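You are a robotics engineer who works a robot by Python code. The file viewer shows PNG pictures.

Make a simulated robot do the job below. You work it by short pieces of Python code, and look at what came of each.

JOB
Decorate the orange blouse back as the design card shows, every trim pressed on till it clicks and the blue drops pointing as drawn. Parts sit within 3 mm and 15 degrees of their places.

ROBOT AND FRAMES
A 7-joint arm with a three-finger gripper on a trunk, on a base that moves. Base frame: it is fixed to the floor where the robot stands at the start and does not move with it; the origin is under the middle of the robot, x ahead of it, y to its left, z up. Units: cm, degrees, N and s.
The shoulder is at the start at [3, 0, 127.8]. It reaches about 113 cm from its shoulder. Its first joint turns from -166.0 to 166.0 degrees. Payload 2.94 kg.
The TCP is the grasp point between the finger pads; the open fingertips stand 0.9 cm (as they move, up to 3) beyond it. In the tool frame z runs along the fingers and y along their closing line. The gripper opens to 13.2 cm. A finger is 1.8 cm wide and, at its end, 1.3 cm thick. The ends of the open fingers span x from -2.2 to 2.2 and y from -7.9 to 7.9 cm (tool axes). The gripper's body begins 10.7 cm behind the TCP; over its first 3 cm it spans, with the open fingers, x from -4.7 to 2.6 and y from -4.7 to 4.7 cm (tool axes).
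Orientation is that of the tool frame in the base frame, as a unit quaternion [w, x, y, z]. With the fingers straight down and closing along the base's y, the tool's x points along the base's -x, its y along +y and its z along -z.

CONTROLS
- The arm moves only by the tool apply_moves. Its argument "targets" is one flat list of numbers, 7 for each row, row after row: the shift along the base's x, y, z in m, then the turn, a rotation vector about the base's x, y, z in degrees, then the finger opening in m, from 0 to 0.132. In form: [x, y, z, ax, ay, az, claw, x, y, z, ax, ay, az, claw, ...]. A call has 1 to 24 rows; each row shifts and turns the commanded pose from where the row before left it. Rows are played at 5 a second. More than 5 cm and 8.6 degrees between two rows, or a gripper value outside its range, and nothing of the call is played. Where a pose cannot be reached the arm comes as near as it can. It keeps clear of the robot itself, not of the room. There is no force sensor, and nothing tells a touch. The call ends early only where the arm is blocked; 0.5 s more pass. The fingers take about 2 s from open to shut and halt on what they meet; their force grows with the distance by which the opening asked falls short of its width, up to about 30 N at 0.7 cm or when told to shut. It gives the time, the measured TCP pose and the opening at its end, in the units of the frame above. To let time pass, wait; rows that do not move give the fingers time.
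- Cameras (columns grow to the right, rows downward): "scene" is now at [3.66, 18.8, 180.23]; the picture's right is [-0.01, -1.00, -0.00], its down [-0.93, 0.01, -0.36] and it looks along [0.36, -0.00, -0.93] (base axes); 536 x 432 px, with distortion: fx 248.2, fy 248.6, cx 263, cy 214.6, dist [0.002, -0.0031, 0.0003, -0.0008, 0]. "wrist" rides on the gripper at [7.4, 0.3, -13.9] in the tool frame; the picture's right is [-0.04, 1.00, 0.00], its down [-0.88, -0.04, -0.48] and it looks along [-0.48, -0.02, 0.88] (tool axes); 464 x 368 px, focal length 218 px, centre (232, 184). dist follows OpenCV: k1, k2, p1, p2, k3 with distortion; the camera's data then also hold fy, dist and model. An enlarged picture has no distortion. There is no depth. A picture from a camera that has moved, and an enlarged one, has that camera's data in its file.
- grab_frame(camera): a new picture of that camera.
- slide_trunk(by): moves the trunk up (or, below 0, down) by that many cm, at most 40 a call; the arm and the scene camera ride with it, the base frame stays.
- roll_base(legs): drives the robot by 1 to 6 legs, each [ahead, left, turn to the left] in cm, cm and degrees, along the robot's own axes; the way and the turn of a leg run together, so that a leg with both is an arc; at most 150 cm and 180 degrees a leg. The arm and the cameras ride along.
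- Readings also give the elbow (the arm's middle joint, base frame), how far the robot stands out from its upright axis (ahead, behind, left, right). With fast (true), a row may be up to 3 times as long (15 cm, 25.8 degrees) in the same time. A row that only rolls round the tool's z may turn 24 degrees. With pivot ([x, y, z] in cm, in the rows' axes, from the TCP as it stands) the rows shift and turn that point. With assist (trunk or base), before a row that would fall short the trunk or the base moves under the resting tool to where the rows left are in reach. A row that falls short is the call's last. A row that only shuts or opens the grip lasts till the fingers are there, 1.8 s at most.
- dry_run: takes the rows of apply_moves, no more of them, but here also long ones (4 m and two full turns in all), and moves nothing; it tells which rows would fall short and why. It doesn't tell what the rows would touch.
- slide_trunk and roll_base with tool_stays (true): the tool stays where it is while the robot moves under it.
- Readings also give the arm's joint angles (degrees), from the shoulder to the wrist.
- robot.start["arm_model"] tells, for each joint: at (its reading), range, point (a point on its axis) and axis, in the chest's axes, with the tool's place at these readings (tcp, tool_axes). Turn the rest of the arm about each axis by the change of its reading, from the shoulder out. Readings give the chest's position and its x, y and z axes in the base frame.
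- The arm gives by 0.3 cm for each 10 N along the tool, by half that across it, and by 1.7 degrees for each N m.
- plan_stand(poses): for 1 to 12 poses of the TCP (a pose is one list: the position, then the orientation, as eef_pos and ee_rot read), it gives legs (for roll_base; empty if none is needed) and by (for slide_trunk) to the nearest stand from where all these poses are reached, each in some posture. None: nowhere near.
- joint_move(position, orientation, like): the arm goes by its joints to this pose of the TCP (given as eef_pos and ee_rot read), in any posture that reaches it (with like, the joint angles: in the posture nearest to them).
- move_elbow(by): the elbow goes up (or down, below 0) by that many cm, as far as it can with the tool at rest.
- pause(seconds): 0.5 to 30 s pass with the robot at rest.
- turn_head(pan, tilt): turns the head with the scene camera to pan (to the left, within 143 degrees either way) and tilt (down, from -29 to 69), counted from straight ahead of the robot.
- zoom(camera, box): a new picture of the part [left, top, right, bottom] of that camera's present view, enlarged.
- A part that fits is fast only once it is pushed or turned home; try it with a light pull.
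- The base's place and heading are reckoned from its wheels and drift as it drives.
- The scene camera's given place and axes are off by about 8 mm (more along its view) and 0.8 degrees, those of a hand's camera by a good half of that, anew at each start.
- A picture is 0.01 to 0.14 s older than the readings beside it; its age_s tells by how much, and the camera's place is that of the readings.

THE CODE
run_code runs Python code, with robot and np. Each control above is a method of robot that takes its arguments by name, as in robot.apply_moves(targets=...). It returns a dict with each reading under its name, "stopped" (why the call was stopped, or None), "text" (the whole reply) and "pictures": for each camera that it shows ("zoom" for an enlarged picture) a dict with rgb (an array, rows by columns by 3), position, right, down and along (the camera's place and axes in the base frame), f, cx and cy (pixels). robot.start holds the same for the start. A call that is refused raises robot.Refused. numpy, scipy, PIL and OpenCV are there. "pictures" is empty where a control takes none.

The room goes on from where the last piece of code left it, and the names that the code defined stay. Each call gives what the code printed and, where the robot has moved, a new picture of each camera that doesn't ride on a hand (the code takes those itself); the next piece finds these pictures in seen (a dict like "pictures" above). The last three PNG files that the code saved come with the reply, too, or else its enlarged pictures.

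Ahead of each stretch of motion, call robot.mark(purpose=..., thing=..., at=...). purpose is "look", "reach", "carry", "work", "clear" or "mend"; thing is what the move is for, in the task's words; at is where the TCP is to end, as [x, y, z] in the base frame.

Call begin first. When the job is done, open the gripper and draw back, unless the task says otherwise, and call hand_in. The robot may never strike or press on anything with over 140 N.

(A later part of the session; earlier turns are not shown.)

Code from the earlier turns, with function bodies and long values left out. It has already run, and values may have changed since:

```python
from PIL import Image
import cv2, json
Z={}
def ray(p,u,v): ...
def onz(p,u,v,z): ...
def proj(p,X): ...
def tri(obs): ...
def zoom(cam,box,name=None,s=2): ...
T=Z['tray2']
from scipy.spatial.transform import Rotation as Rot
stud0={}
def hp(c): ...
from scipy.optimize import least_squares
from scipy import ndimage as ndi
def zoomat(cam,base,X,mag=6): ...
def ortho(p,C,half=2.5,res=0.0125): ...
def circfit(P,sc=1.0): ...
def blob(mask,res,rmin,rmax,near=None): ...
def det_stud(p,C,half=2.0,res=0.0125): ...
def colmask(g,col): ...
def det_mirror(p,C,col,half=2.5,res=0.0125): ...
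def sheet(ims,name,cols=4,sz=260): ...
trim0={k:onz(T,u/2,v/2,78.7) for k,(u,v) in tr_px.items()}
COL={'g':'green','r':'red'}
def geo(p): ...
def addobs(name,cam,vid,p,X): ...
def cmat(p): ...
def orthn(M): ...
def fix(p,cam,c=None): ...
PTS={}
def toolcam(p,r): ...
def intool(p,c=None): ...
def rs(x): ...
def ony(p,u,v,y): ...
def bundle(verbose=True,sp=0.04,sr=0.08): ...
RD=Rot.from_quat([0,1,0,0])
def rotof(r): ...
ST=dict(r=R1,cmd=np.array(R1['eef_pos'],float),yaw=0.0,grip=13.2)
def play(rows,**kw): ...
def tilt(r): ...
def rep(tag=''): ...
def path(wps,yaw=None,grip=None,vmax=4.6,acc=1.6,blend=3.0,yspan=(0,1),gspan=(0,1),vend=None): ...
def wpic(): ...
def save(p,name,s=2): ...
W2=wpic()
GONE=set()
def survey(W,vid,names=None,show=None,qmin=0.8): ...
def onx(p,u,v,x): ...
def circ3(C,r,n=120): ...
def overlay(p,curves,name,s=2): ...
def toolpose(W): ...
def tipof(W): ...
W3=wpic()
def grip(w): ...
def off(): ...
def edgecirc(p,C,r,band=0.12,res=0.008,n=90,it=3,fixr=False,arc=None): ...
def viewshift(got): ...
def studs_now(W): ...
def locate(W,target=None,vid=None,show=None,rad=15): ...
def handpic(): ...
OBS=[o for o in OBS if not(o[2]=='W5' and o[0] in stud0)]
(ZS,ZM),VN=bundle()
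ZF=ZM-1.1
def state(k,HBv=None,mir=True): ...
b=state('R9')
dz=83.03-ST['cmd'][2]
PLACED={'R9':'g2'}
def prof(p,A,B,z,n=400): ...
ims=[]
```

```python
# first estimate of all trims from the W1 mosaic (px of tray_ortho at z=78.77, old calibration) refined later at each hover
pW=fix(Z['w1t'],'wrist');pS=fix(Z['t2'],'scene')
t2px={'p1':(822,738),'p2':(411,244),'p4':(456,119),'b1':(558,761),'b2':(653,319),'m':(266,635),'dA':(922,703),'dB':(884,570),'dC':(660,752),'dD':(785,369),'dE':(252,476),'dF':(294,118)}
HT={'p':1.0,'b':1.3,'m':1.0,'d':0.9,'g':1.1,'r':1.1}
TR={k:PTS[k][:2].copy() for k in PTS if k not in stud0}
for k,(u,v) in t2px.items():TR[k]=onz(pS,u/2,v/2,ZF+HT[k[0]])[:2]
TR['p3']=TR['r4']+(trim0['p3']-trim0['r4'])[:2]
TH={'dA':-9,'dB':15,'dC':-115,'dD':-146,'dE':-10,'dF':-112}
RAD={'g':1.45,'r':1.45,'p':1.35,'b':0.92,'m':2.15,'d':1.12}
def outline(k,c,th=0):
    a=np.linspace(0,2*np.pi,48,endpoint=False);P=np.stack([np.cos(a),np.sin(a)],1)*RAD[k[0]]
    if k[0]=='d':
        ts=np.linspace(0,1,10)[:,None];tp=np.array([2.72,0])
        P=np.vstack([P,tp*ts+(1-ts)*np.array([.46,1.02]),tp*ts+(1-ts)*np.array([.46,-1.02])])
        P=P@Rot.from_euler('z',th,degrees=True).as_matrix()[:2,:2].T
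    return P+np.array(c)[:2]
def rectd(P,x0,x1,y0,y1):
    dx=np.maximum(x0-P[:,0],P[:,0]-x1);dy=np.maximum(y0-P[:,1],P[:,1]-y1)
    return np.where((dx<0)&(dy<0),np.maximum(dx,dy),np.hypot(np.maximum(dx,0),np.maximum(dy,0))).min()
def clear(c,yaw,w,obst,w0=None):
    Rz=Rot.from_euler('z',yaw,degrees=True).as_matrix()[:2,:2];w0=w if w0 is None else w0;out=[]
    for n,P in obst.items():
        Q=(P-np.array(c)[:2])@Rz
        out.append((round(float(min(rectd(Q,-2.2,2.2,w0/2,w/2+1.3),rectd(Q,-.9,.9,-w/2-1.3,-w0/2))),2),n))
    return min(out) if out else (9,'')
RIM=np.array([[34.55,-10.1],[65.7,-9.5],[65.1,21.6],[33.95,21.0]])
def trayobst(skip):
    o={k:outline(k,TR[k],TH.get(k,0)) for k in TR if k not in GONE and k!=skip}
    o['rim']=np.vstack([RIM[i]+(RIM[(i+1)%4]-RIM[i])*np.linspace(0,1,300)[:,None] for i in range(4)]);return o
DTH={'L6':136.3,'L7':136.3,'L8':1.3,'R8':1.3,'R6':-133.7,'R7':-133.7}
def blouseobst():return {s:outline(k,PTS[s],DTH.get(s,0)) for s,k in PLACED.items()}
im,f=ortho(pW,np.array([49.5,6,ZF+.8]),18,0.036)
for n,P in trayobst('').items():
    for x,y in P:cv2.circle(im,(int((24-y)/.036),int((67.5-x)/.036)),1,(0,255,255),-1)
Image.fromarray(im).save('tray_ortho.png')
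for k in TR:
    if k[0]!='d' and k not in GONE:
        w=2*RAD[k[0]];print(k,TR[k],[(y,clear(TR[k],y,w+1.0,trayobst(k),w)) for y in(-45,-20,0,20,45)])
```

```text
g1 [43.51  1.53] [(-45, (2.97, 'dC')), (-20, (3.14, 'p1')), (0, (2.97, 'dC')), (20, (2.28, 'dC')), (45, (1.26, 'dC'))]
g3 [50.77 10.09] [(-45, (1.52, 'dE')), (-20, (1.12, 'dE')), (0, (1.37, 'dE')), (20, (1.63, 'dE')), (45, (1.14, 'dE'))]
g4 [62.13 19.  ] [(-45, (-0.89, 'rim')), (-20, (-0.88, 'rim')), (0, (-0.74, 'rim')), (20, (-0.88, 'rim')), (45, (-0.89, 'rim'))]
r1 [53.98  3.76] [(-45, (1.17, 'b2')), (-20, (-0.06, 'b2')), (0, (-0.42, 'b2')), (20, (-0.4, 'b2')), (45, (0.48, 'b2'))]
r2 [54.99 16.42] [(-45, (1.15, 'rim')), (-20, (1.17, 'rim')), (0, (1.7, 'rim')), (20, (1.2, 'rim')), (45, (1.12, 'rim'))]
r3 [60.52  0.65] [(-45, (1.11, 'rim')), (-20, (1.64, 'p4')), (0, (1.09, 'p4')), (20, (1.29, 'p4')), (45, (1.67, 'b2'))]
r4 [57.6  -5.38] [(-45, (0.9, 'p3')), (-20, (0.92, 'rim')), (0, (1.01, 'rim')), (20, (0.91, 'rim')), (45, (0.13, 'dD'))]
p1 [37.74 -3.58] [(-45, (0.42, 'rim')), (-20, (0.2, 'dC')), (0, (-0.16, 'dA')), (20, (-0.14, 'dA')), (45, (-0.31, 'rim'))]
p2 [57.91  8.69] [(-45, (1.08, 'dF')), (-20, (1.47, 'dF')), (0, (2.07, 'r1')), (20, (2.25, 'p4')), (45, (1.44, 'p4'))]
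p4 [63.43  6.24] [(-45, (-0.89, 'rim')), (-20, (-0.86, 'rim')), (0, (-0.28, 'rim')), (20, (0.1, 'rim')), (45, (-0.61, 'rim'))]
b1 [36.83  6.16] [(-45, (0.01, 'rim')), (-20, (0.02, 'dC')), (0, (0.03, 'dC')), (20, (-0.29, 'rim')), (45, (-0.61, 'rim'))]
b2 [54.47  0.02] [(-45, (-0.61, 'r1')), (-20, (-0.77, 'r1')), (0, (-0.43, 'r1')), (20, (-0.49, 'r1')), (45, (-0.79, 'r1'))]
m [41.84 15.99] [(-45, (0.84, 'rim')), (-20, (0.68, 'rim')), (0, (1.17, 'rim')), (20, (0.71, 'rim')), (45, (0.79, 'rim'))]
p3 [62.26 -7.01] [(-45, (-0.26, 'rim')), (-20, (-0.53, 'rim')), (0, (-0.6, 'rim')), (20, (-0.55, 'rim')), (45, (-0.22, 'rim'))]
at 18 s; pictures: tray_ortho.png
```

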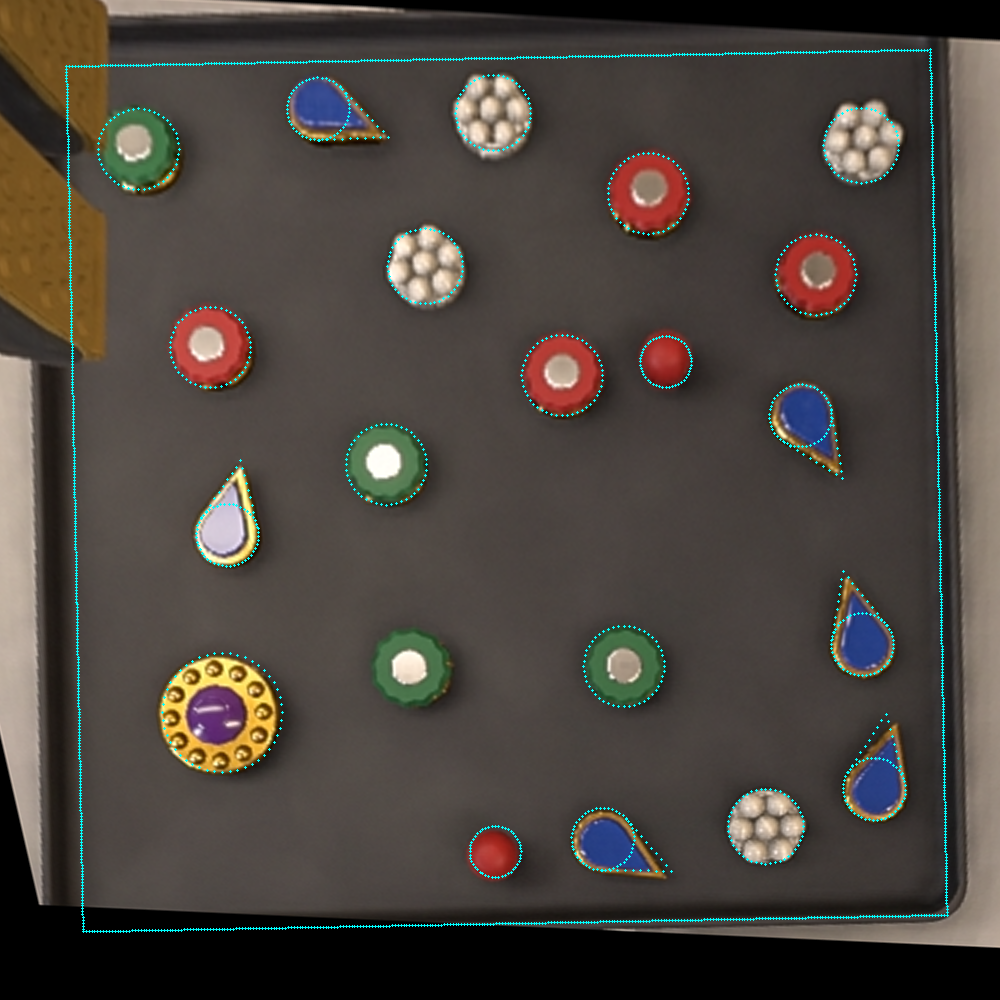

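```python
def edgeline(p,A,n,z,rng=1.2):
    # outermost dark->light edge along the outward normal n from point A
    t=np.arange(-rng,rng,0.01);tn=np.array([-n[1],n[0]])
    X=np.array([[np.r_[np.array(A)+np.array(n)*a+tn*b,z] for a in t] for b in(-.3,-.15,0,.15,.3)])
    uv=proj(p,X)-.5;g=cv2.remap(p['rgb'].astype('f4').mean(2),uv[...,0].astype('f4'),uv[...,1].astype('f4'),cv2.INTER_LINEAR).mean(0)
    g=ndi.gaussian_filter1d(g,2);i=np.gradient(g).argmax();P=np.array(A)+np.array(n)*t[i]
    tan=((P-p['position'][:2])@n)/(p['position'][2]-z);return P,round(tan,2),P-np.array(n)*.25*np.hypot(1,tan)
z=ZF+.88;pT=fix(T,'scene')
for nm,p in(('W1',pW),('S1',pS),('W2',fix(W2,'wrist')),('W3',fix(W3,'wrist'))):
    for side,A,n in(('far',(66.8,12),(1,0)),('far',(66.6,-5),(1,0)),('left',(38,22.2),(0,1)),('left',(50,22.4),(0,1)),('right',(40,-10.6),(0,-1)),('right',(60,-10.2),(0,-1)),('near',(34,-5),(-1,0)),('near',(34,5),(-1,0)),('near',(34.2,17),(-1,0))):
        u,v=proj(p,[*A,z])
        if 5<u<p['rgb'].shape[1]-5 and 5<v<p['rgb'].shape[0]-5:print(nm,side,*edgeline(p,A,np.array(n),z))
```

```text
W1 left [38.   22.49] 0.5 [38.   22.21]
W1 left [50.   22.74] 0.5 [50.   22.46]
W1 right [ 40.   -10.72] 0.29 [ 40.   -10.46]
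W1 right [ 60.   -10.27] 0.28 [ 60.   -10.01]
S1 far [66.96 12.  ] 0.63 [66.66 12.  ]
S1 far [67.39 -5.  ] 0.64 [67.09 -5.  ]
S1 left [38.   22.46] -0.23 [38.  22.2]
S1 left [50.   22.74] -0.23 [50.   22.48]
S1 right [ 40.   -10.76] 0.56 [ 40.   -10.47]
S1 right [ 60.   -10.31] 0.56 [ 60.   -10.02]
S1 near [34.09 -5.  ] -0.31 [34.35 -5.  ]
S1 near [33.86  5.  ] -0.3 [34.12  5.  ]
S1 near [33.57 17.  ] -0.3 [33.83 17.  ]
W2 far [67.11 12.  ] 1.44 [66.67 12.  ]
W2 far [67.65 -5.  ] 1.46 [67.21 -5.  ]
W2 left [38.   22.62] 0.6 [38.   22.33]
W2 left [50.   22.87] 0.61 [50.   22.58]
W2 right [ 40.   -10.73] 0.95 [ 40.   -10.38]
W2 right [ 60.   -10.23] 0.93 [60.   -9.89]
W2 near [34.22 -5.  ] 0.09 [34.47 -5.  ]
W2 near [33.99  5.  ] 0.11 [34.24  5.  ]
W2 near [33.72 17.  ] 0.12 [33.97 17.  ]
W3 far [65.95 12.  ] 1.85 [65.42 12.  ]
W3 far [66.29 -5.  ] 1.88 [65.76 -5.  ]
W3 left [38.   22.48] 0.82 [38.   22.16]
W3 left [50.   22.73] 0.84 [50.  22.4]
W3 right [ 60.   -10.45] 1.23 [ 60.   -10.05]
W3 near [34.03  5.  ] 0.14 [34.28  5.  ]
W3 near [33.77 17.  ] 0.15 [34.02 17.  ]
at 18 s; pictures: none, as the robot has not moved
```

```python
ctr=np.array([50.45,6.12]);Rr=Rot.from_euler('z',1.3,degrees=True).as_matrix()[:2,:2]
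RIM=np.array([[-1,-1],[1,-1],[1,1],[-1,1]])*16.05@Rr.T+ctr;print(RIM)
TH.update(dA=-14,dB=13,dE=-10.5,dC=-117,dD=-146,dF=-114)
def best(k,c,obst,gap,yaws):
    w=2*RAD[k[0]];return [(int(y),*clear(c,y,w+gap,obst,w)) for y in yaws]
for k in TR:
    if k[0]!='d' and k not in GONE:
        L=best(k,TR[k],trayobst(k),0.8,range(-100,101,10));print(k,[l for l in L if l[0]==0],sorted(L,key=lambda l:-l[1])[:4])
```

```text
[[ 34.77 -10.29]
 [ 66.86  -9.56]
 [ 66.13  22.53]
 [ 34.04  21.8 ]]
g1 [(0, 2.97, 'dC')] [(-10, 3.32, 'dC'), (-20, 3.22, 'p1'), (-40, 3.13, 'p1'), (-30, 3.09, 'p1')]
g3 [(0, 1.47, 'dE')] [(100, 2.67, 'p2'), (-90, 2.64, 'p2'), (90, 2.4, 'dE'), (-80, 2.32, 'p2')]
g4 [(0, 0.24, 'rim')] [(90, 0.91, 'rim'), (-90, 0.88, 'rim'), (100, 0.83, 'rim'), (80, 0.66, 'rim')]
r1 [(0, -0.33, 'b2')] [(80, 1.8, 'b2'), (90, 1.56, 'b2'), (70, 1.53, 'b2'), (-60, 1.38, 'p2')]
r2 [(0, 2.66, 'rim')] [(0, 2.66, 'rim'), (10, 2.41, 'rim'), (-10, 2.34, 'rim'), (20, 2.17, 'rim')]
r3 [(0, 1.19, 'p4')] [(-90, 1.98, 'b2'), (90, 1.98, 'b2'), (40, 1.94, 'b2'), (-100, 1.89, 'b2')]
r4 [(0, 1.22, 'rim')] [(-30, 1.23, 'rim'), (0, 1.22, 'rim'), (10, 1.14, 'rim'), (-20, 1.13, 'rim')]
p1 [(0, -0.11, 'dA')] [(-30, 0.6, 'dC'), (-40, 0.44, 'rim'), (-20, 0.29, 'dC'), (-50, 0.19, 'rim')]
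p2 [(0, 2.12, 'r1')] [(10, 2.54, 'r1'), (20, 2.28, 'p4'), (0, 2.12, 'r1'), (30, 1.88, 'p4')]
p4 [(0, 0.77, 'dF')] [(10, 0.88, 'dF'), (20, 0.87, 'dF'), (0, 0.77, 'dF'), (30, 0.74, 'dF')]
b1 [(0, 0.13, 'dC')] [(-30, 0.31, 'rim'), (0, 0.13, 'dC'), (-20, 0.09, 'dC'), (-40, 0.03, 'rim')]
b2 [(0, -0.33, 'r1')] [(-100, 1.03, 'r1'), (-90, 0.64, 'r1'), (100, 0.46, 'r1'), (-80, 0.29, 'r1')]
m [(0, 2.09, 'rim')] [(0, 2.09, 'rim'), (10, 1.85, 'rim'), (50, 1.79, 'rim'), (-10, 1.78, 'rim')]
p3 [(0, -0.41, 'rim')] [(-70, 0.82, 'rim'), (-80, 0.53, 'r4'), (70, 0.44, 'r4'), (-60, 0.4, 'rim')]
at 18 s; pictures: none, as the robot has not moved
```

```python
OFFS=[((43.5,9.2),np.array([-.05,.18,.35])),((38,43.5),np.array([-.13,.32,.22]))]
def offat(xy):
    w=np.array([1/(np.linalg.norm(np.array(p)-xy[:2])**2+9)**2 for p,_ in OFFS]);return w@np.array([o for _,o in OFFS])/w.sum()
def fl(x):return [round(float(a),2) for a in x]
NAME={'g':'green trim','r':'red trim','p':'pearl cluster','b':'red bead','m':'gold medallion','d':'blue drop'}
WID={'g':2.8,'r':2.8,'p':2.6,'b':1.8,'m':4.2,'d':2.2}
VID=[10]
def newvid():VID[0]+=1;return f'W{VID[0]}'
def reach(k,yaw,w,xy=None,zh=7.0):
    xy=TR[k] if xy is None else xy
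    c=ST['cmd'];goal=np.array([*xy,ZF+zh]);o=offat(goal)
    robot.mark(purpose='reach',thing=NAME[k[0]],at=fl([*xy,ZF+3.2]))
    play(path([[c[0],c[1],87.2-offat(c)[2]],goal-o],yaw=yaw,grip=w,blend=3,yspan=(.08,.95),gspan=(.12,1)));rep('hover')
    W=wpic();OFFS.append((tuple(xy),(toolpose(W)[0]+np.array(ST['r']['eef_pos']))/2-ST['cmd']));return W
def find_mirror(W,k):
    X=np.array([*TR[k],ZM]);p=fix(zoomat('wrist',W,X,4),'wrist')
    d=det_mirror(p,X,COL[k[0]])
    e=edgecirc(p,d[0] if d else X,0.6,band=.1 if d else .25);return e
def descend(W,C,h=0.22):
    d=np.array([C[0],C[1],ZF+h])-tipof(W);c=ST['cmd'];print('descend',d)
    play(path([c+[d[0],d[1],-1.5],c+d],acc=1.0,blend=1.0));rep('down');W=wpic();return W
def close(k,w=None):
    z0=[ST['r']['eef_pos'][2],toolpose(wpic())[0][2]]
    grip((w or WID[k[0]])-0.9);rep('closed');GONE.add(k)
    z0+=[ST['r']['eef_pos'][2],toolpose(wpic())[0][2]];return np.mean(z0)-ZF
k='r2'
W=reach(k,0,3.9);e=find_mirror(W,k);print(e[:3],TR[k]);survey(W,newvid())
assert e[2]>.6 and np.linalg.norm(e[0][:2]-TR[k])<.4
W=descend(W,e[0]);zb=close(k);m=edgecirc(handpic(),np.array([0,0,zb-1.1]),0.6,band=.2);print(zb,m[:3])
sheet([e[3],m[3]],'det',2,300);save(wpic(),'w')
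```

```text
hover t 20.9 pos [54.82, 16.65, 85.08] pos-cmd [-0.22  0.42  0.22] w 3.88 yaw 0.0 tilt [ 0.    0.23 -0.23]
(array([55.18, 16.48, 79.31]), np.float64(0.5752420302136376), np.float64(0.8333333333333334)) [54.99 16.42]
descend [ 0.32 -0.1  -3.54]
down t 22.0 pos [55.1, 16.51, 81.59] pos-cmd [-0.27  0.38  0.27] w 3.88 yaw 0.0 tilt [ 0.11  0.34 -0.23]
closed t 23.0 pos [55.1, 16.51, 81.56] pos-cmd [-0.27  0.38  0.24] w 2.81 yaw 0.0 tilt [ 0.11  0.34 -0.23]
3.3655818277718197 (array([-0.05,  0.02,  2.27]), np.float64(0.5913761179599689), np.float64(0.8))
at 23 s; pictures: scene, det.png, w.png
```

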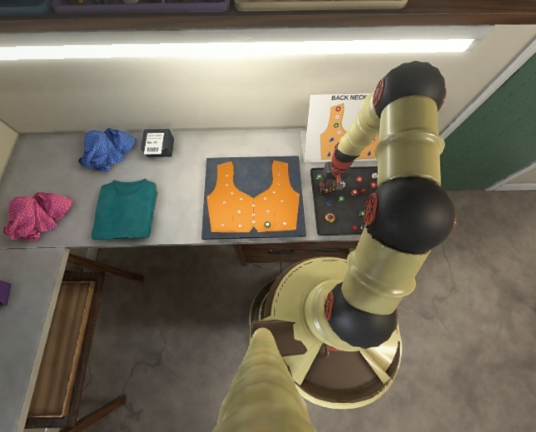

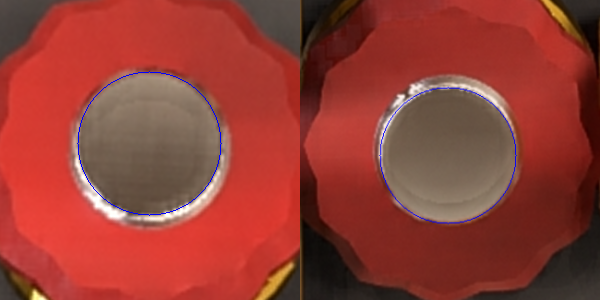

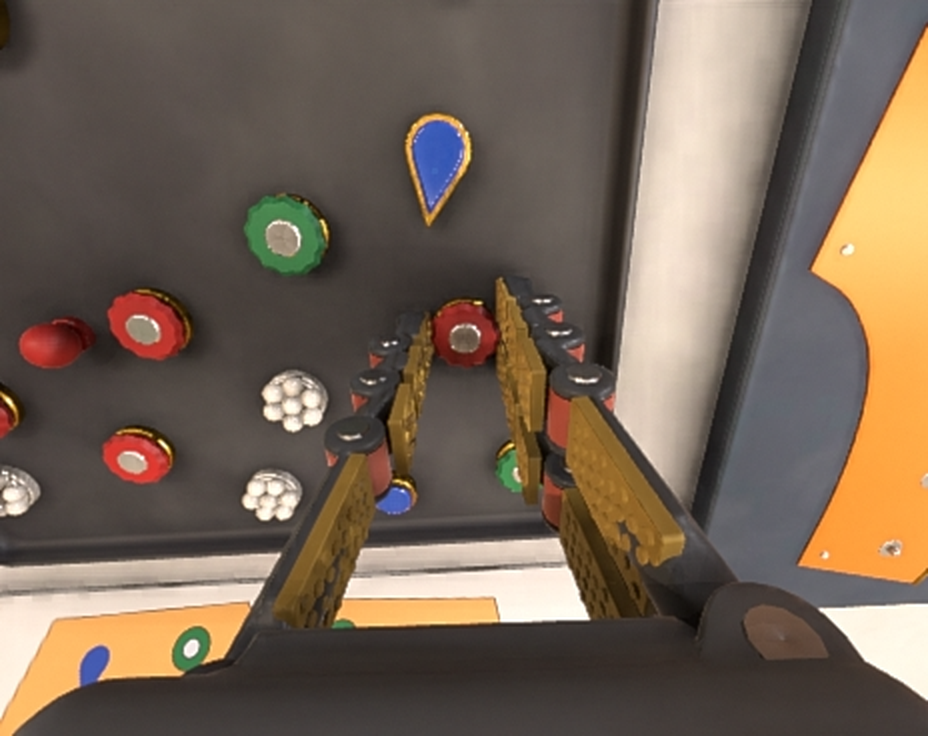

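```python
LIB={}
def collect(W,vid=None):
    vid=vid or newvid();g=survey(W,vid)
    if not g:return
    for k in TR:
        if k[0] in 'gr' or k in GONE:continue
        X=np.array([*TR[k],ZF+.8]);u,v=proj(fix(W,'wrist'),X)
        if 15<u<449 and 15<v<290:LIB.setdefault(k,[]).append((vid,zoomat('wrist',W,X,min(6,np.linalg.norm(X-W['position'])/5))))
collect(wpic())
HM=1.05
def locate(W,target=None,vid=None,show=None,rad=17,only=None):
    Wf=fix(W,'wrist');t,R=toolpose(W);cand=[]
    for k in stud0:
        if only is not None and k not in only:continue
        mir=k in PLACED and PLACED[k][0] in 'gr'
        if k in GONE and not mir:continue
        X=PTS[k]+[0,0,HM*mir];u,v=proj(Wf,X)
        if not(12<u<452 and 12<v<300) or np.linalg.norm(X[:2]-t[:2])>rad:continue
        p0=zoomat('wrist',W,X,5);p=fix(p0,'wrist')
        d=det_mirror(p,X,COL[PLACED[k][0]]) if mir else det_stud(p,X,half=1.5)
        ok=bool(d and d[2]>.7 and (.56<d[1]<.7 if mir else .49<d[1]<.59) and np.linalg.norm(d[0]-X)<.7)
        cand.append((k,p0,p,d[0] if ok else None,X,mir))
    good=[c[3]-c[4] for c in cand if c[3] is not None]
    sh=np.median(good,0) if good else np.zeros(3);obs=[];ims=[]
    for k,p0,p,x,X,mir in cand:
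        if mir and x is not None:
            e=(x,.63,1,None)
        else:
            r0=.6 if mir else .535
            e=edgecirc(p,X+sh if x is None else x,r0,band=.12 if good else .2)
            if not(e[2]>(.7 if x is None else .62) and abs(e[1]-r0)<(.05 if mir else .03)):continue
            ims.append(e[3])
        if good and np.linalg.norm(e[0]-X-sh)>.2:continue
        obs.append((k,X,e[0],mir))
        if vid and not mir:OBS.append((k,'wrist',vid,geo(p0),*proj(p,e[0])))
    if show and ims:sheet(ims,show,6,170)
    if not obs:return t,R,dict(n=0,k=[],e=0,sh=np.zeros(6))
    O=Wf['position'];D=np.array([o[2]-O for o in obs]);X=np.array([o[1] for o in obs]);piv=t
    wt=np.array([0.025 if o[3] else 0.015 for o in obs])[:,None]
    def rs(x,raw=False):
        Q=Rot.from_rotvec(np.radians(x[3:]));O2=piv+x[:3]+Q.apply(O-piv);D2=Q.apply(D)
        e=(O2+D2*((X[:,2]-O2[2])/D2[:,2])[:,None]-X)[:,:2]
        return e if raw else np.r_[(e/wt).ravel(),x[:3]/[.15,.15,.08],x[3:]/.1]
    s=least_squares(rs,np.zeros(6),loss='soft_l1',f_scale=2)
    return t+s.x[:3],Rot.from_rotvec(np.radians(s.x[3:])).as_matrix()@R,dict(n=len(obs),k=[o[0] for o in obs],e=round(float(np.abs(rs(s.x,True)).max()),3),sh=s.x)
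def st(s,HB,tag,vid=None,only=None):
    W=wpic();t,R,info=locate(W,vid=vid,only=only);b=t+R@HB-PTS[s]
    print(tag,'t',ST['r']['time'],'bottom-stud',b.round(3).tolist(),'t-cmd',(t-ST['cmd']).round(3).tolist(),'w',ST['r']['gripper_width'],info['k'],'e',info['e'],'read',ST['r']['eef_pos'])
    return b,t,R,info
def carry(k,s,yaw,HB,h=0.95):
    Rg=(Rot.from_euler('z',yaw,degrees=True)*RD).as_matrix();seat=PTS[s]-Rg@HB;goal=seat+[0,0,h];c=ST['cmd'];o=offat(goal)
    print('clearance',clear(seat,yaw,WID[k[0]]+1.1,blouseobst(),WID[k[0]]))
    robot.mark(purpose='carry',thing=NAME[k[0]],at=fl(seat))
    play(path([[c[0],c[1],86.6-offat(c)[2]],[*(goal-o)[:2],86.8-o[2]],goal-o],yaw=yaw,blend=2.2,yspan=(.08,.88)))
    GONE.add(s);b,t,R,info=st(s,HB,'over',newvid());OFFS.append((tuple(t[:2]),t-ST['cmd']));return b,t,R,info
HB=m[0]+[0,0,1.1]
print(np.array(ST['r']['joint angles']))
b,t,R,info=carry('r2','R5',0,HB)
m=edgecirc(handpic(),HB-[0,0,1.1],0.6,band=.2);print(m[:3]);save(wpic(),'w');Image.fromarray(m[3]).save('m.png')
```

```text
[ 11.1  37.1  39.4  85.7   0.   17.8 -10.9]
clearance (9.07, 'R9')
over t 26.1 bottom-stud [-0.006, -0.051, 0.931] t-cmd [-0.117, 0.269, 0.201] w 2.81 ['L4', 'L5', 'L7', 'C1', 'C2', 'R6', 'R7'] e 0.015 read [50.6, 44.34, 84.32]
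(array([-0.02,  0.02,  2.27]), np.float64(0.598194107646074), np.float64(0.7888888888888889))
at 26 s; pictures: scene, w.png, m.png
```

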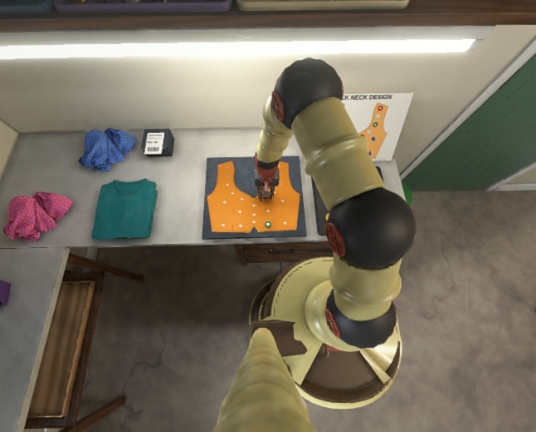

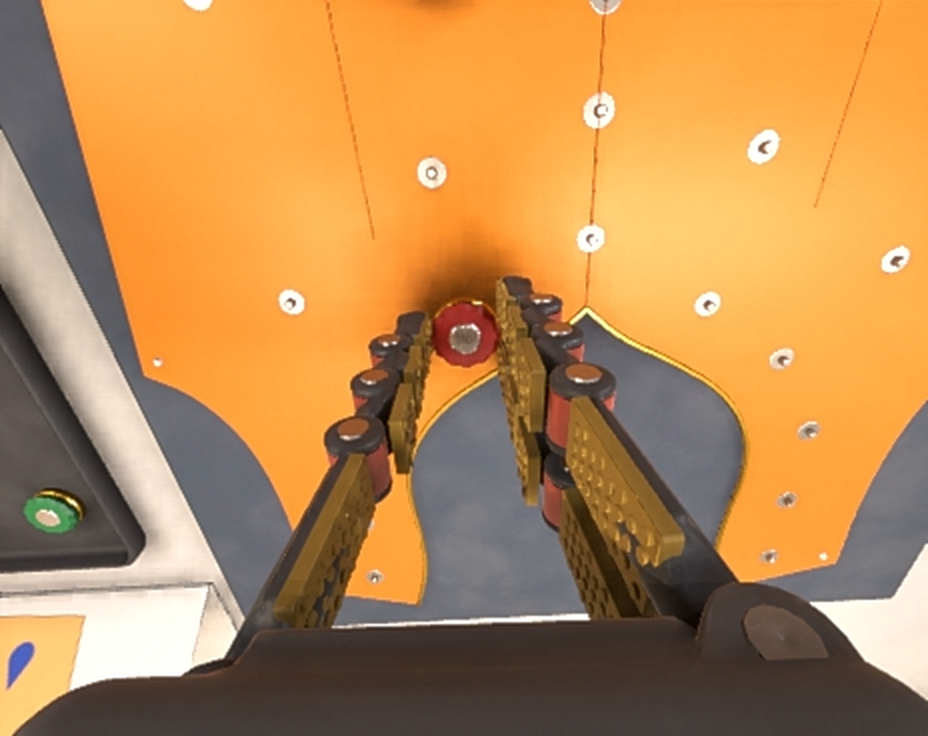

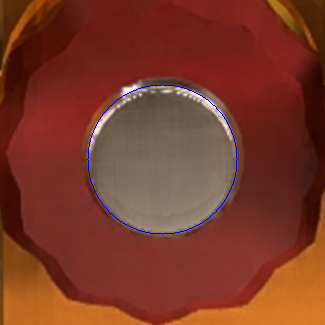

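```python
def press(k,s,HB,b,t,info,depth=0.5,pull=0.14,dyaw=0):
    g=ST['grip'];robot.mark(purpose='work',thing=NAME[k[0]],at=fl(t-b))
    if np.hypot(*b[:2])>0.2 or abs(dyaw)>2:
        play([[-b[0],-b[1],.8-b[2],0,0,dyaw,g]]);b,t,R,info=st(s,HB,'over2');dyaw=0
    o=(t-ST['cmd'])[2];D=b[2]+0.05+depth
    play([[-b[0],-b[1],-.2*D,0,0,dyaw,g],[0,0,-.3*D,0,0,0,g],[0,0,-.3*D,0,0,0,g],[0,0,-.2*D,0,0,0,g]])
    b1,t1,R1_,i1=st(s,HB,'pressed');r1=ST['r']['eef_pos']
    if not(b1[2]<0.12 and np.hypot(*b1[:2])<0.15):print('NOT SEATED?');return False
    dz=t1[2]-o+pull-ST['cmd'][2]
    play([[0,0,dz*.7,0,0,0,g],[0,0,dz*.3,0,0,0,g]])
    b2,t2,R2_,i2=st(s,HB,'pulled',only=i1['k']);print('rise in pull',round(t2[2]-t1[2],3))
    ST['last']=(t1,t2,i1['k'])
    return t2[2]-t1[2]<0.03
def release(k,s,HB,w):
    robot.mark(purpose='clear',thing=NAME[k[0]],at=fl(ST['r']['eef_pos']))
    grip(w);PLACED[s]=k;t1,t2,ks=ST['last']
    b3,t3,R3,i3=st(s,HB,'open',only=ks);print('rise on release',round(t3[2]-t2[2],3))
HB=m[0]+[0,0,1.1];b=t+R@HB-PTS['R5']
ok=press('r2','R5',HB,b,t,info);print(ok)
if ok:release('r2','R5',HB,3.8)
Z['a']=zoom('wrist',[170,105,300,208],'a')
```

```text
pressed t 27.1 bottom-stud [0.045, 0.005, -0.09] t-cmd [-0.075, 0.28, 0.661] w 2.81 ['L4', 'L5', 'L7', 'C1', 'C2', 'R6', 'R7'] e 0.014 read [50.72, 44.43, 83.34]
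pulled t 27.7 bottom-stud [0.043, 0.004, -0.09] t-cmd [-0.072, 0.279, 0.061] w 2.81 ['L4', 'L5', 'L7', 'C1', 'C2', 'R6', 'R7'] e 0.014 read [50.73, 44.43, 83.34]
rise in pull 0.001
True
open t 28.7 bottom-stud [0.056, -0.007, 0.05] t-cmd [-0.089, 0.274, 0.201] w 3.8 ['L4', 'L5', 'L7', 'C1', 'C2', 'R6', 'R7'] e 0.015 read [50.66, 44.23, 83.41]
rise on release 0.139
at 29 s; pictures: scene, a.png
```

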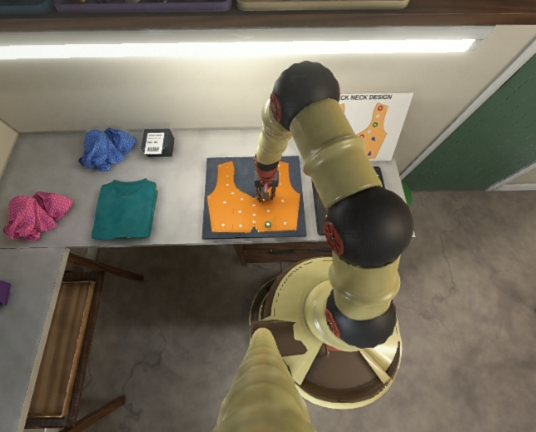

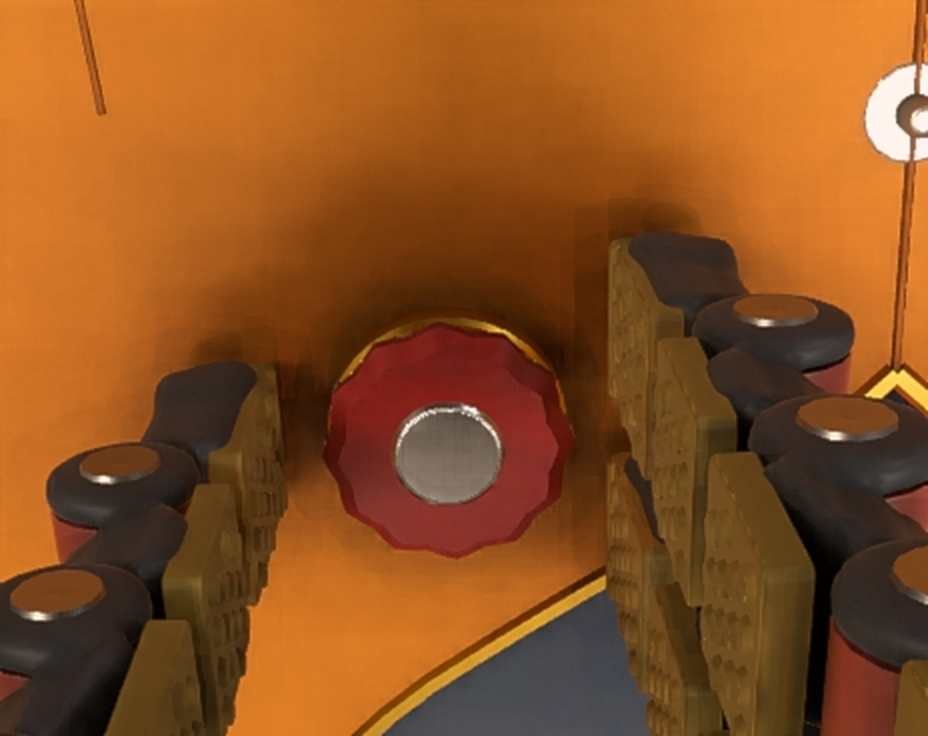

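```python
def do_mirror(k,s,yp,ys,wnext,w=3.8):
    print('tray clearance',clear(TR[k],yp,w,trayobst(k),2.9))
    W=reach(k,yp,w);e=find_mirror(W,k);print(e[:3],TR[k]);collect(W)
    assert e[2]>.55 and np.linalg.norm(e[0][:2]-TR[k])<.45
    W=descend(W,e[0],h=0.2);zb=close(k);m=edgecirc(handpic(),np.array([0,0,zb-1.1]),0.6,band=.2);print(zb,m[:3])
    collect(wpic())
    assert abs(ST['r']['gripper_width']-2.8)<.12 and m[2]>.5
    HB=m[0]+[0,0,1.1];b,t,R,info=carry(k,s,ys,HB)
    m2=edgecirc(handpic(),HB-[0,0,1.1],0.6,band=.2);print(m2[:3]);assert np.linalg.norm(m2[0]-m[0])<.08
    HB=(m[0]+m2[0])/2+[0,0,1.1];b=t+R@HB-PTS[s];ST['HB']=HB;assert info['n']>=2
    ok=press(k,s,HB,b,t,info,pull=.11);print('held',ok)
    if ok:release(k,s,HB,wnext)
    save(wpic(),'w');sheet([e[3],m[3],m2[3]],'det',3,250);return ok
do_mirror('g3','R3',0,0,3.8)
```

```text
tray clearance (1.42, 'dE')
hover t 31.5 pos [50.77, 10.07, 85.14] pos-cmd [-0.12  0.26  0.2 ] w 3.8 yaw 0.0 tilt [ 0.    0.   -0.11]
(array([50.87, 10.29, 79.31]), np.float64(0.5954569411887254), np.float64(0.8)) [50.77 10.09]
descend [ 0.22  0.22 -3.73]
down t 33.4 pos [50.89, 10.38, 81.35] pos-cmd [-0.22  0.35  0.13] w 3.8 yaw 0.0 tilt [ 0.    0.   -0.11]
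closed t 34.3 pos [50.95, 10.37, 81.28] pos-cmd [-0.16  0.34  0.06] w 2.79 yaw 0.0 tilt [ 0.    0.11 -0.11]
3.1386339214306958 (array([-0.01,  0.  ,  2.04]), np.float64(0.5869662018385294), np.float64(0.6666666666666666))
clearance (4.61, 'R5')
over t 37.2 bottom-stud [-0.0, -0.057, 0.828] t-cmd [-0.12, 0.219, 0.08] w 2.79 ['R1', 'R2', 'R4', 'R5', 'R6'] e 0.012 read [58.1, 37.91, 83.95]
(array([0.03, 0.02, 2.04]), np.float64(0.5974874500892946), np.float64(0.8333333333333334))
pressed t 38.2 bottom-stud [0.036, 0.002, -0.003] t-cmd [-0.092, 0.219, 0.627] w 2.79 ['R1', 'R2', 'R4', 'R5', 'R6'] e 0.011 read [58.15, 38.09, 83.13]
pulled t 38.8 bottom-stud [0.037, 0.002, -0.002] t-cmd [-0.09, 0.219, -0.029] w 2.79 ['R1', 'R2', 'R4', 'R5', 'R6'] e 0.012 read [58.15, 38.09, 83.13]
rise in pull 0.001
held True
open t 39.9 bottom-stud [-0.038, -0.022, 0.137] t-cmd [-0.159, 0.2, 0.11] w 3.8 ['R1', 'R2', 'R4', 'R5', 'R6'] e 0.016 read [58.06, 38.08, 83.18]
rise on release 0.139
at 40 s; pictures: scene, w.png, det.png
```

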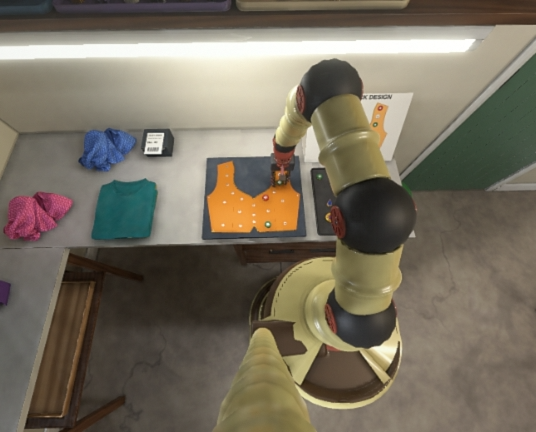

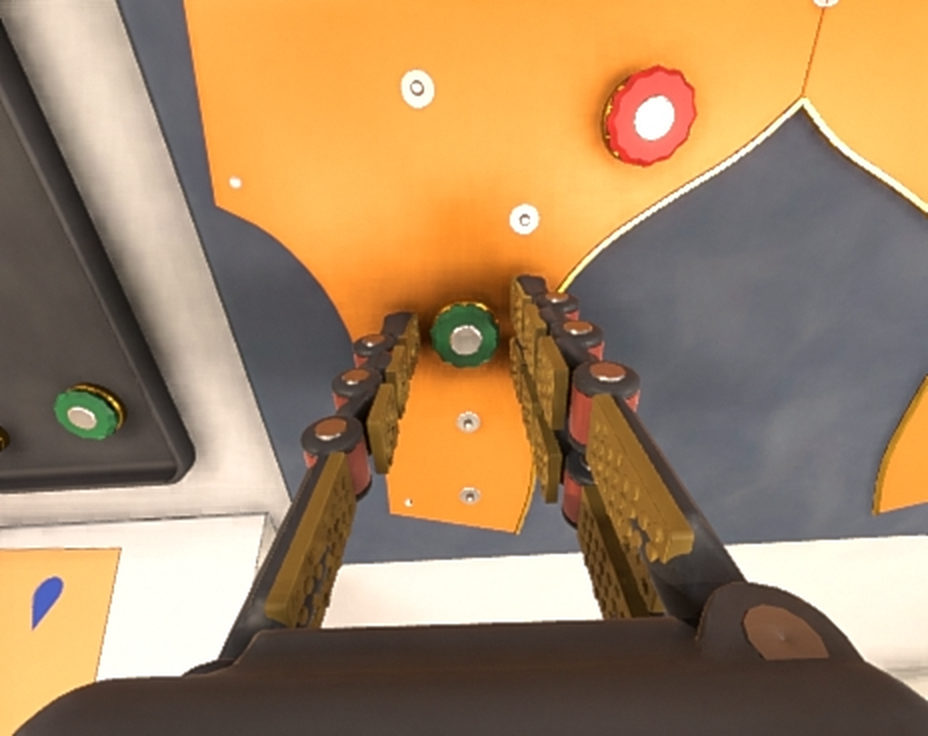

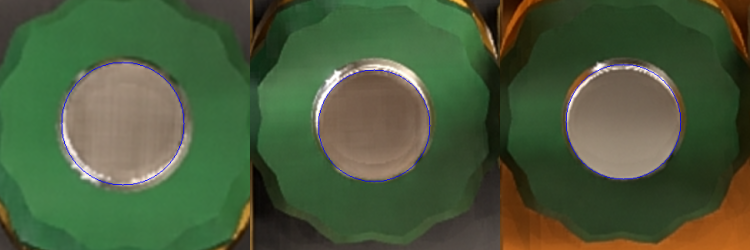

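```python
do_mirror('r3','R1',0,0,3.8)
```

```text
tray clearance (1.14, 'p4')
hover t 43.5 pos [60.48, 0.7, 85.17] pos-cmd [-0.2   0.33  0.17] w 3.8 yaw 0.0 tilt [ 0.    0.   -0.11]
(array([60.56,  0.93, 79.31]), np.float64(0.5784675619938124), np.float64(0.8666666666666667)) [60.52  0.65]
descend [ 0.12  0.07 -3.7 ]
down t 44.5 pos [60.61, 0.88, 81.43] pos-cmd [-0.2   0.43  0.13] w 3.8 yaw 0.0 tilt [ 0.11  0.11 -0.23]
closed t 45.5 pos [60.66, 0.76, 81.62] pos-cmd [-0.15  0.31  0.32] w 2.79 yaw 0.0 tilt [ 0.11  0.11 -0.23]
3.250372155763344 (array([-0.02,  0.02,  2.15]), np.float64(0.5965135512622156), np.float64(0.8888888888888888))
clearance (5.92, 'R3')
over t 49.0 bottom-stud [-0.006, -0.029, 1.019] t-cmd [-0.125, 0.198, 0.164] w 2.79 ['R2', 'R3'] e 0.008 read [67.63, 37.92, 84.34]
(array([-0.02,  0.02,  2.15]), np.float64(0.5981397951979494), np.float64(0.9444444444444444))
pressed t 50.0 bottom-stud [0.018, -0.0, -0.055] t-cmd [-0.105, 0.202, 0.659] w 2.79 ['R2', 'R3'] e 0.017 read [67.61, 37.99, 83.21]
pulled t 50.6 bottom-stud [0.018, -0.002, -0.05] t-cmd [-0.102, 0.202, 0.058] w 2.79 ['R2', 'R3'] e 0.018 read [67.61, 37.99, 83.21]
rise in pull 0.005
held True
open t 51.8 bottom-stud [0.038, -0.021, -0.026] t-cmd [-0.08, 0.183, 0.082] w 3.81 ['R2', 'R3'] e 0.017 read [67.63, 37.97, 83.23]
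rise on release 0.024
at 52 s; pictures: scene, w.png, det.png
```

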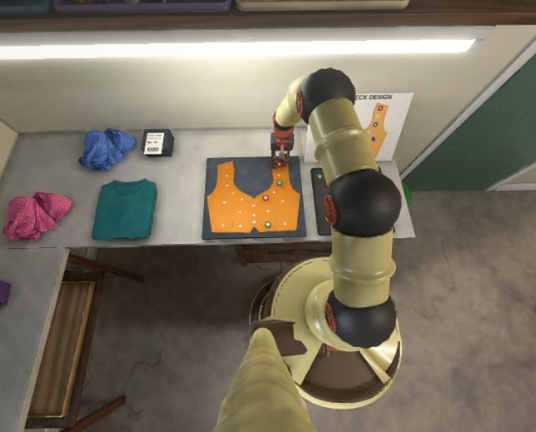

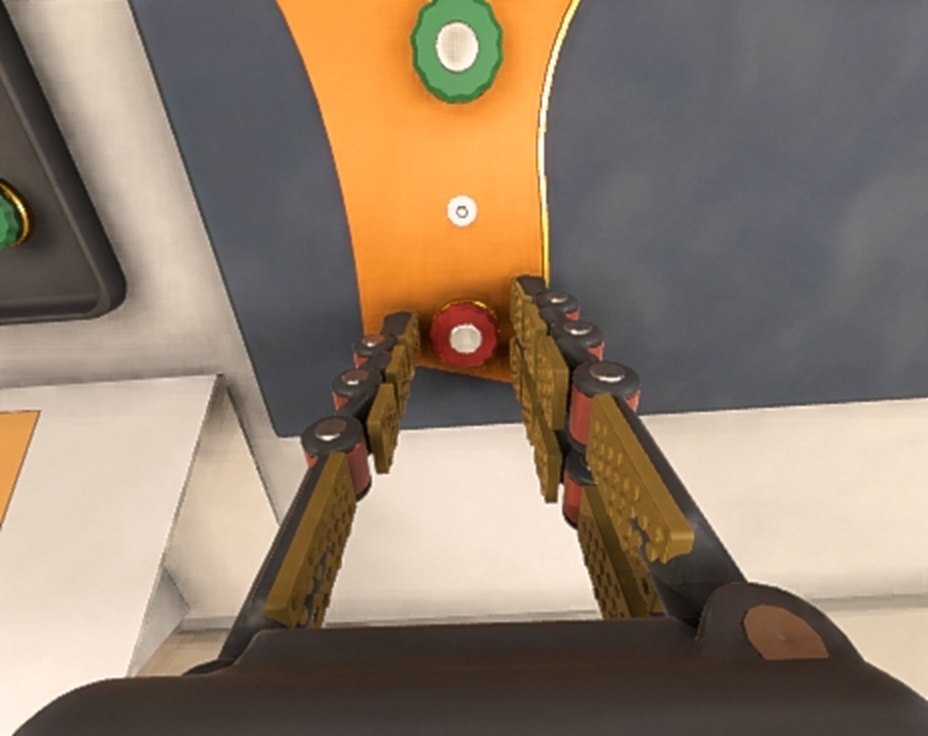

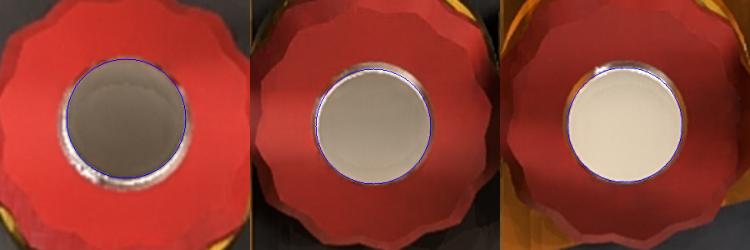

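```python
HB=ST['HB'];m=edgecirc(handpic(),HB-[0,0,1.1],0.6,band=.15);print(HB,m[:3],'apparent dz',(m[0][0]-HB[0]-0.02)/0.46)
(ZS2,ZM2),VN=bundle();print(ZS2,ZM2)
```

```text
[-0.02  0.02  3.25] (array([0.02, 0.03, 2.15]), np.float64(0.5984432300350578), np.float64(0.9444444444444444)) apparent dz 0.03458170684198928
cal [[-0.17  0.13  0.3   0.26  0.4   0.11]
 [-0.12  0.63  0.56  0.63  0.09 -0.12]] 
sd [0.05 0.05 0.11 0.05 0.05 0.05 0.13 0.17 0.14 0.1  0.08 0.08] 
base [ 0.11 -0.55  0.1 ] z stud,mirror [80.04 79.3 ] [0.11 0.11] rms 0.0064 max 0.03 ('R3', 'scene', 'S1')
view noise rms [0.05 0.07 0.05 0.04 0.03 0.04]
80.03816280154354 79.3044093328369
at 52 s; pictures: 518_zoom.png
```

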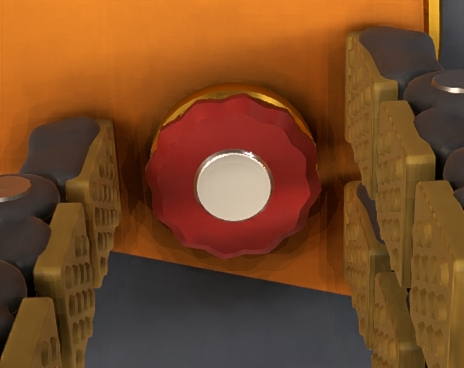

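```python
ZS,ZM=ZS2,ZM2;ZF=ZM-1.1
for k in TR:
    if k in PTS:TR[k]=PTS[k][:2].copy()
do_mirror('g1','L9',0,0,3.8)
```

```text
tray clearance (3.03, 'dC')
hover t 55.5 pos [43.56, 1.71, 85.04] pos-cmd [-0.1   0.34  0.14] w 3.81 yaw 0.0 tilt [0.11 0.23 0.  ]
(array([43.59,  1.57, 79.3 ]), np.float64(0.5890142496483028), np.float64(0.8555555555555555)) [43.57  1.58]
descend [ 0.12 -0.08 -3.67]
down t 56.6 pos [43.77, 1.71, 81.42] pos-cmd [-0.01  0.41  0.19] w 3.81 yaw 0.0 tilt [0.11 0.11 0.  ]
closed t 57.8 pos [43.75, 1.73, 81.42] pos-cmd [-0.03  0.43  0.19] w 2.8 yaw 0.0 tilt [0.11 0.23 0.  ]
3.261533357683504 (array([0.08, 0.01, 2.16]), np.float64(0.598447476905705), np.float64(0.7666666666666667))
clearance (6.85, 'R9')
over t 61.5 bottom-stud [0.092, 0.056, 0.821] t-cmd [-0.02, 0.36, 0.082] w 2.8 ['L4', 'L5', 'L7', 'L8', 'C3', 'R7', 'R9'] e 0.03 read [37.82, 55.26, 84.03]
(array([0.08, 0.01, 2.16]), np.float64(0.589378464024995), np.float64(0.9333333333333333))
pressed t 62.5 bottom-stud [0.02, -0.003, -0.044] t-cmd [-0.002, 0.363, 0.588] w 2.8 ['L4', 'L5', 'L7', 'L8', 'C3', 'R7', 'R9'] e 0.031 read [37.85, 55.2, 83.25]
pulled t 63.0 bottom-stud [0.019, -0.003, -0.046] t-cmd [-0.0, 0.365, -0.029] w 2.8 ['L4', 'L5', 'L7', 'L8', 'C3', 'R7', 'R9'] e 0.031 read [37.85, 55.2, 83.25]
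rise in pull -0.002
held True
open t 64.5 bottom-stud [-0.034, 0.008, 0.182] t-cmd [-0.051, 0.379, 0.198] w 3.75 ['L4', 'L5', 'L7', 'L8', 'C3', 'R7', 'R9'] e 0.032 read [37.8, 55.15, 83.55]
rise on release 0.228
at 65 s; pictures: scene, w.png, det.png
```

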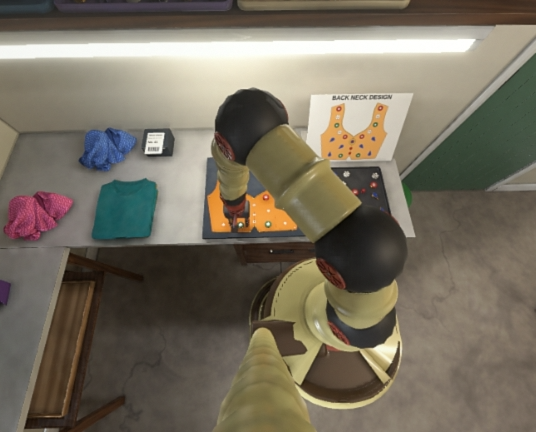

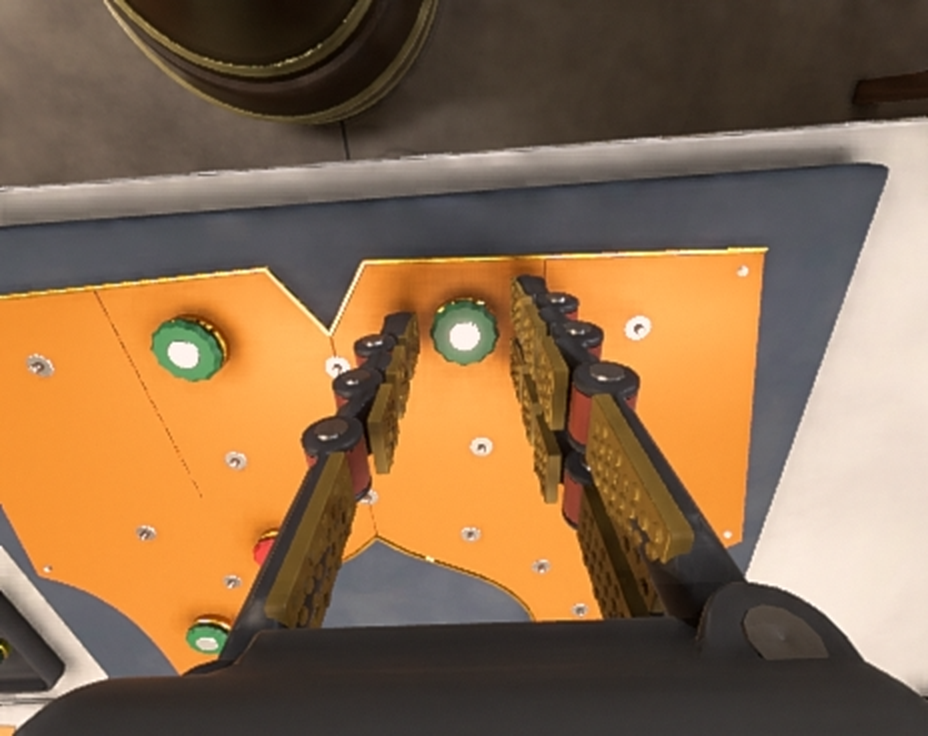

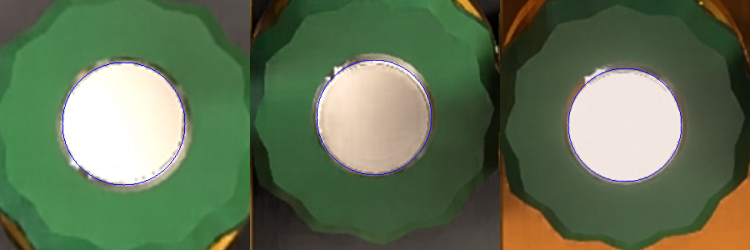

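```python
do_mirror('r4','L1',0,0,3.8)
```

```text
tray clearance (1.26, 'rim')
hover t 69.0 pos [57.88, -5.27, 85.27] pos-cmd [0.01 0.41 0.21] w 3.82 yaw 0.0 tilt [ 0.    0.23 -0.11]
(array([57.81, -5.27, 79.3 ]), np.float64(0.5764527449280173), np.float64(0.9)) [57.65 -5.29]
descend [-0.08 -0.06 -3.86]
down t 70.1 pos [57.56, -5.29, 81.27] pos-cmd [-0.23  0.44  0.08] w 3.76 yaw 0.0 tilt [ 0.11  0.23 -0.11]
closed t 71.1 pos [57.69, -5.26, 81.36] pos-cmd [-0.1   0.47  0.17] w 2.84 yaw 0.0 tilt [0.11 0.23 0.  ]
3.0824526943854806 (array([-0.11,  0.  ,  1.98]), np.float64(0.5823550340295852), np.float64(0.8111111111111111))
clearance (19.61, 'R1')
over t 76.0 bottom-stud [0.004, 0.019, 1.095] t-cmd [-0.09, 0.277, 0.297] w 2.84 ['L2', 'L3'] e 0.01 read [66.93, 62.29, 84.21]
(array([-0.09,  0.01,  1.98]), np.float64(0.5959864277372553), np.float64(0.9555555555555556))
pressed t 77.1 bottom-stud [0.012, 0.007, 0.055] t-cmd [-0.085, 0.283, 0.903] w 2.84 ['L2', 'L3'] e 0.008 read [66.95, 62.3, 83.08]
pulled t 77.7 bottom-stud [0.012, 0.007, 0.057] t-cmd [-0.082, 0.285, 0.189] w 2.84 ['L2', 'L3'] e 0.007 read [66.95, 62.3, 83.09]
rise in pull 0.002
held True
open t 78.5 bottom-stud [-0.127, 0.018, 0.072] t-cmd [-0.222, 0.302, 0.204] w 3.81 ['L2', 'L3'] e 0.005 read [66.67, 62.25, 83.11]
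rise on release 0.015
at 79 s; pictures: scene, w.png, det.png
```

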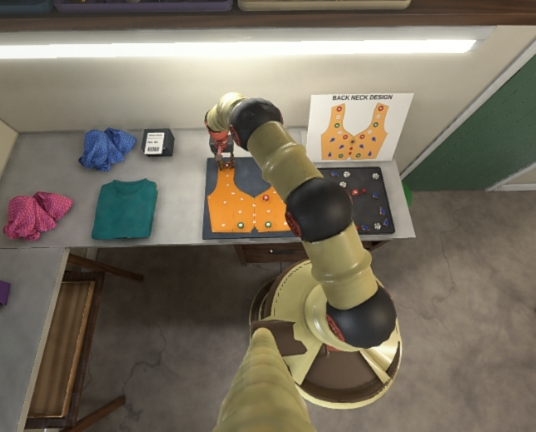

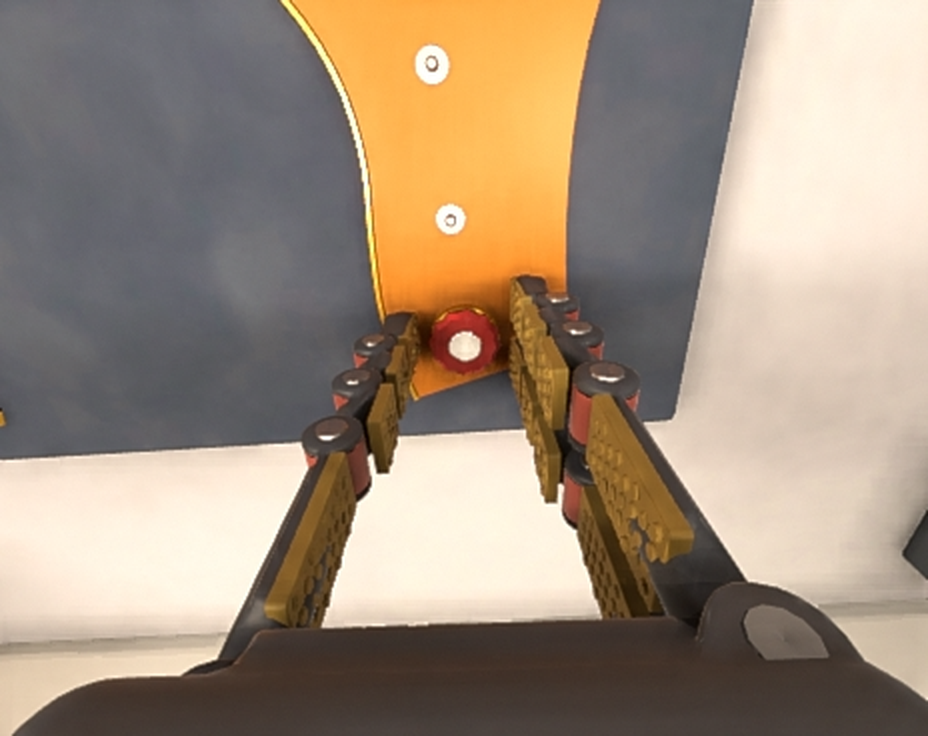

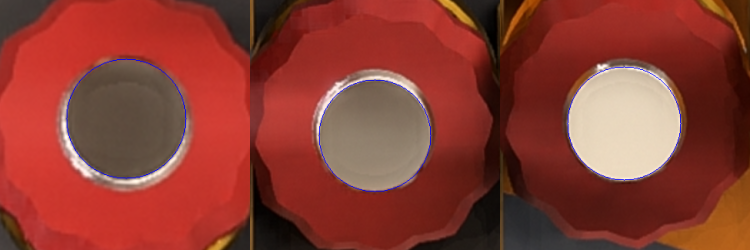

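```python
HB=ST['HB'];m=edgecirc(handpic(),HB-[0,0,1.1],0.6,band=.2);print(HB,m[:3])
t1,t2,ks=ST['last'];W=wpic();t,R,info=locate(W,only=ks);print(t1,t2,t,info)
pf=fix(W,'wrist');print(pf['position'])
for k in('L2','L3'):
    e=edgecirc(fix(zoomat('wrist',W,PTS[k],6),'wrist'),PTS[k]+[-.05,0,0],.535,band=.15);print(k,e[0].round(3).tolist(),e[1:3],PTS[k].round(3).tolist())
X=PTS['L1']+[0,0,HM];e=edgecirc(fix(zoomat('wrist',W,X,6),'wrist'),X,.6,band=.2);print(e[0].round(3).tolist(),e[1:3],X.round(3).tolist())
Z['a']=zoom('wrist',[190,135,275,202],'a')
```

```text
[-0.1   0.    3.08] (array([-0.23, -0.01,  1.98]), np.float64(0.5967799918019523), np.float64(0.9555555555555556))
[66.85 62.17 83.18] [66.85 62.17 83.18] [66.71 62.19 83.19] {'n': 2, 'k': ['L2', 'L3'], 'e': 0.005, 'sh': array([ 0.03, -0.1 ,  0.04, -0.  ,  0.01, -0.01])}
[59.52 62.49 96.91]
L2 [62.203, 61.957, 80.038] (np.float64(0.5199877771789213), np.float64(1.0)) [62.249, 61.851, 80.038]
L3 [57.432, 61.637, 80.038] (np.float64(0.5205675558223323), np.float64(1.0)) [57.458, 61.542, 80.038]
[66.937, 62.27, 81.088] (np.float64(0.59885683922242), np.float64(0.9444444444444444)) [66.929, 62.165, 81.088]
at 79 s; pictures: a.png
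```

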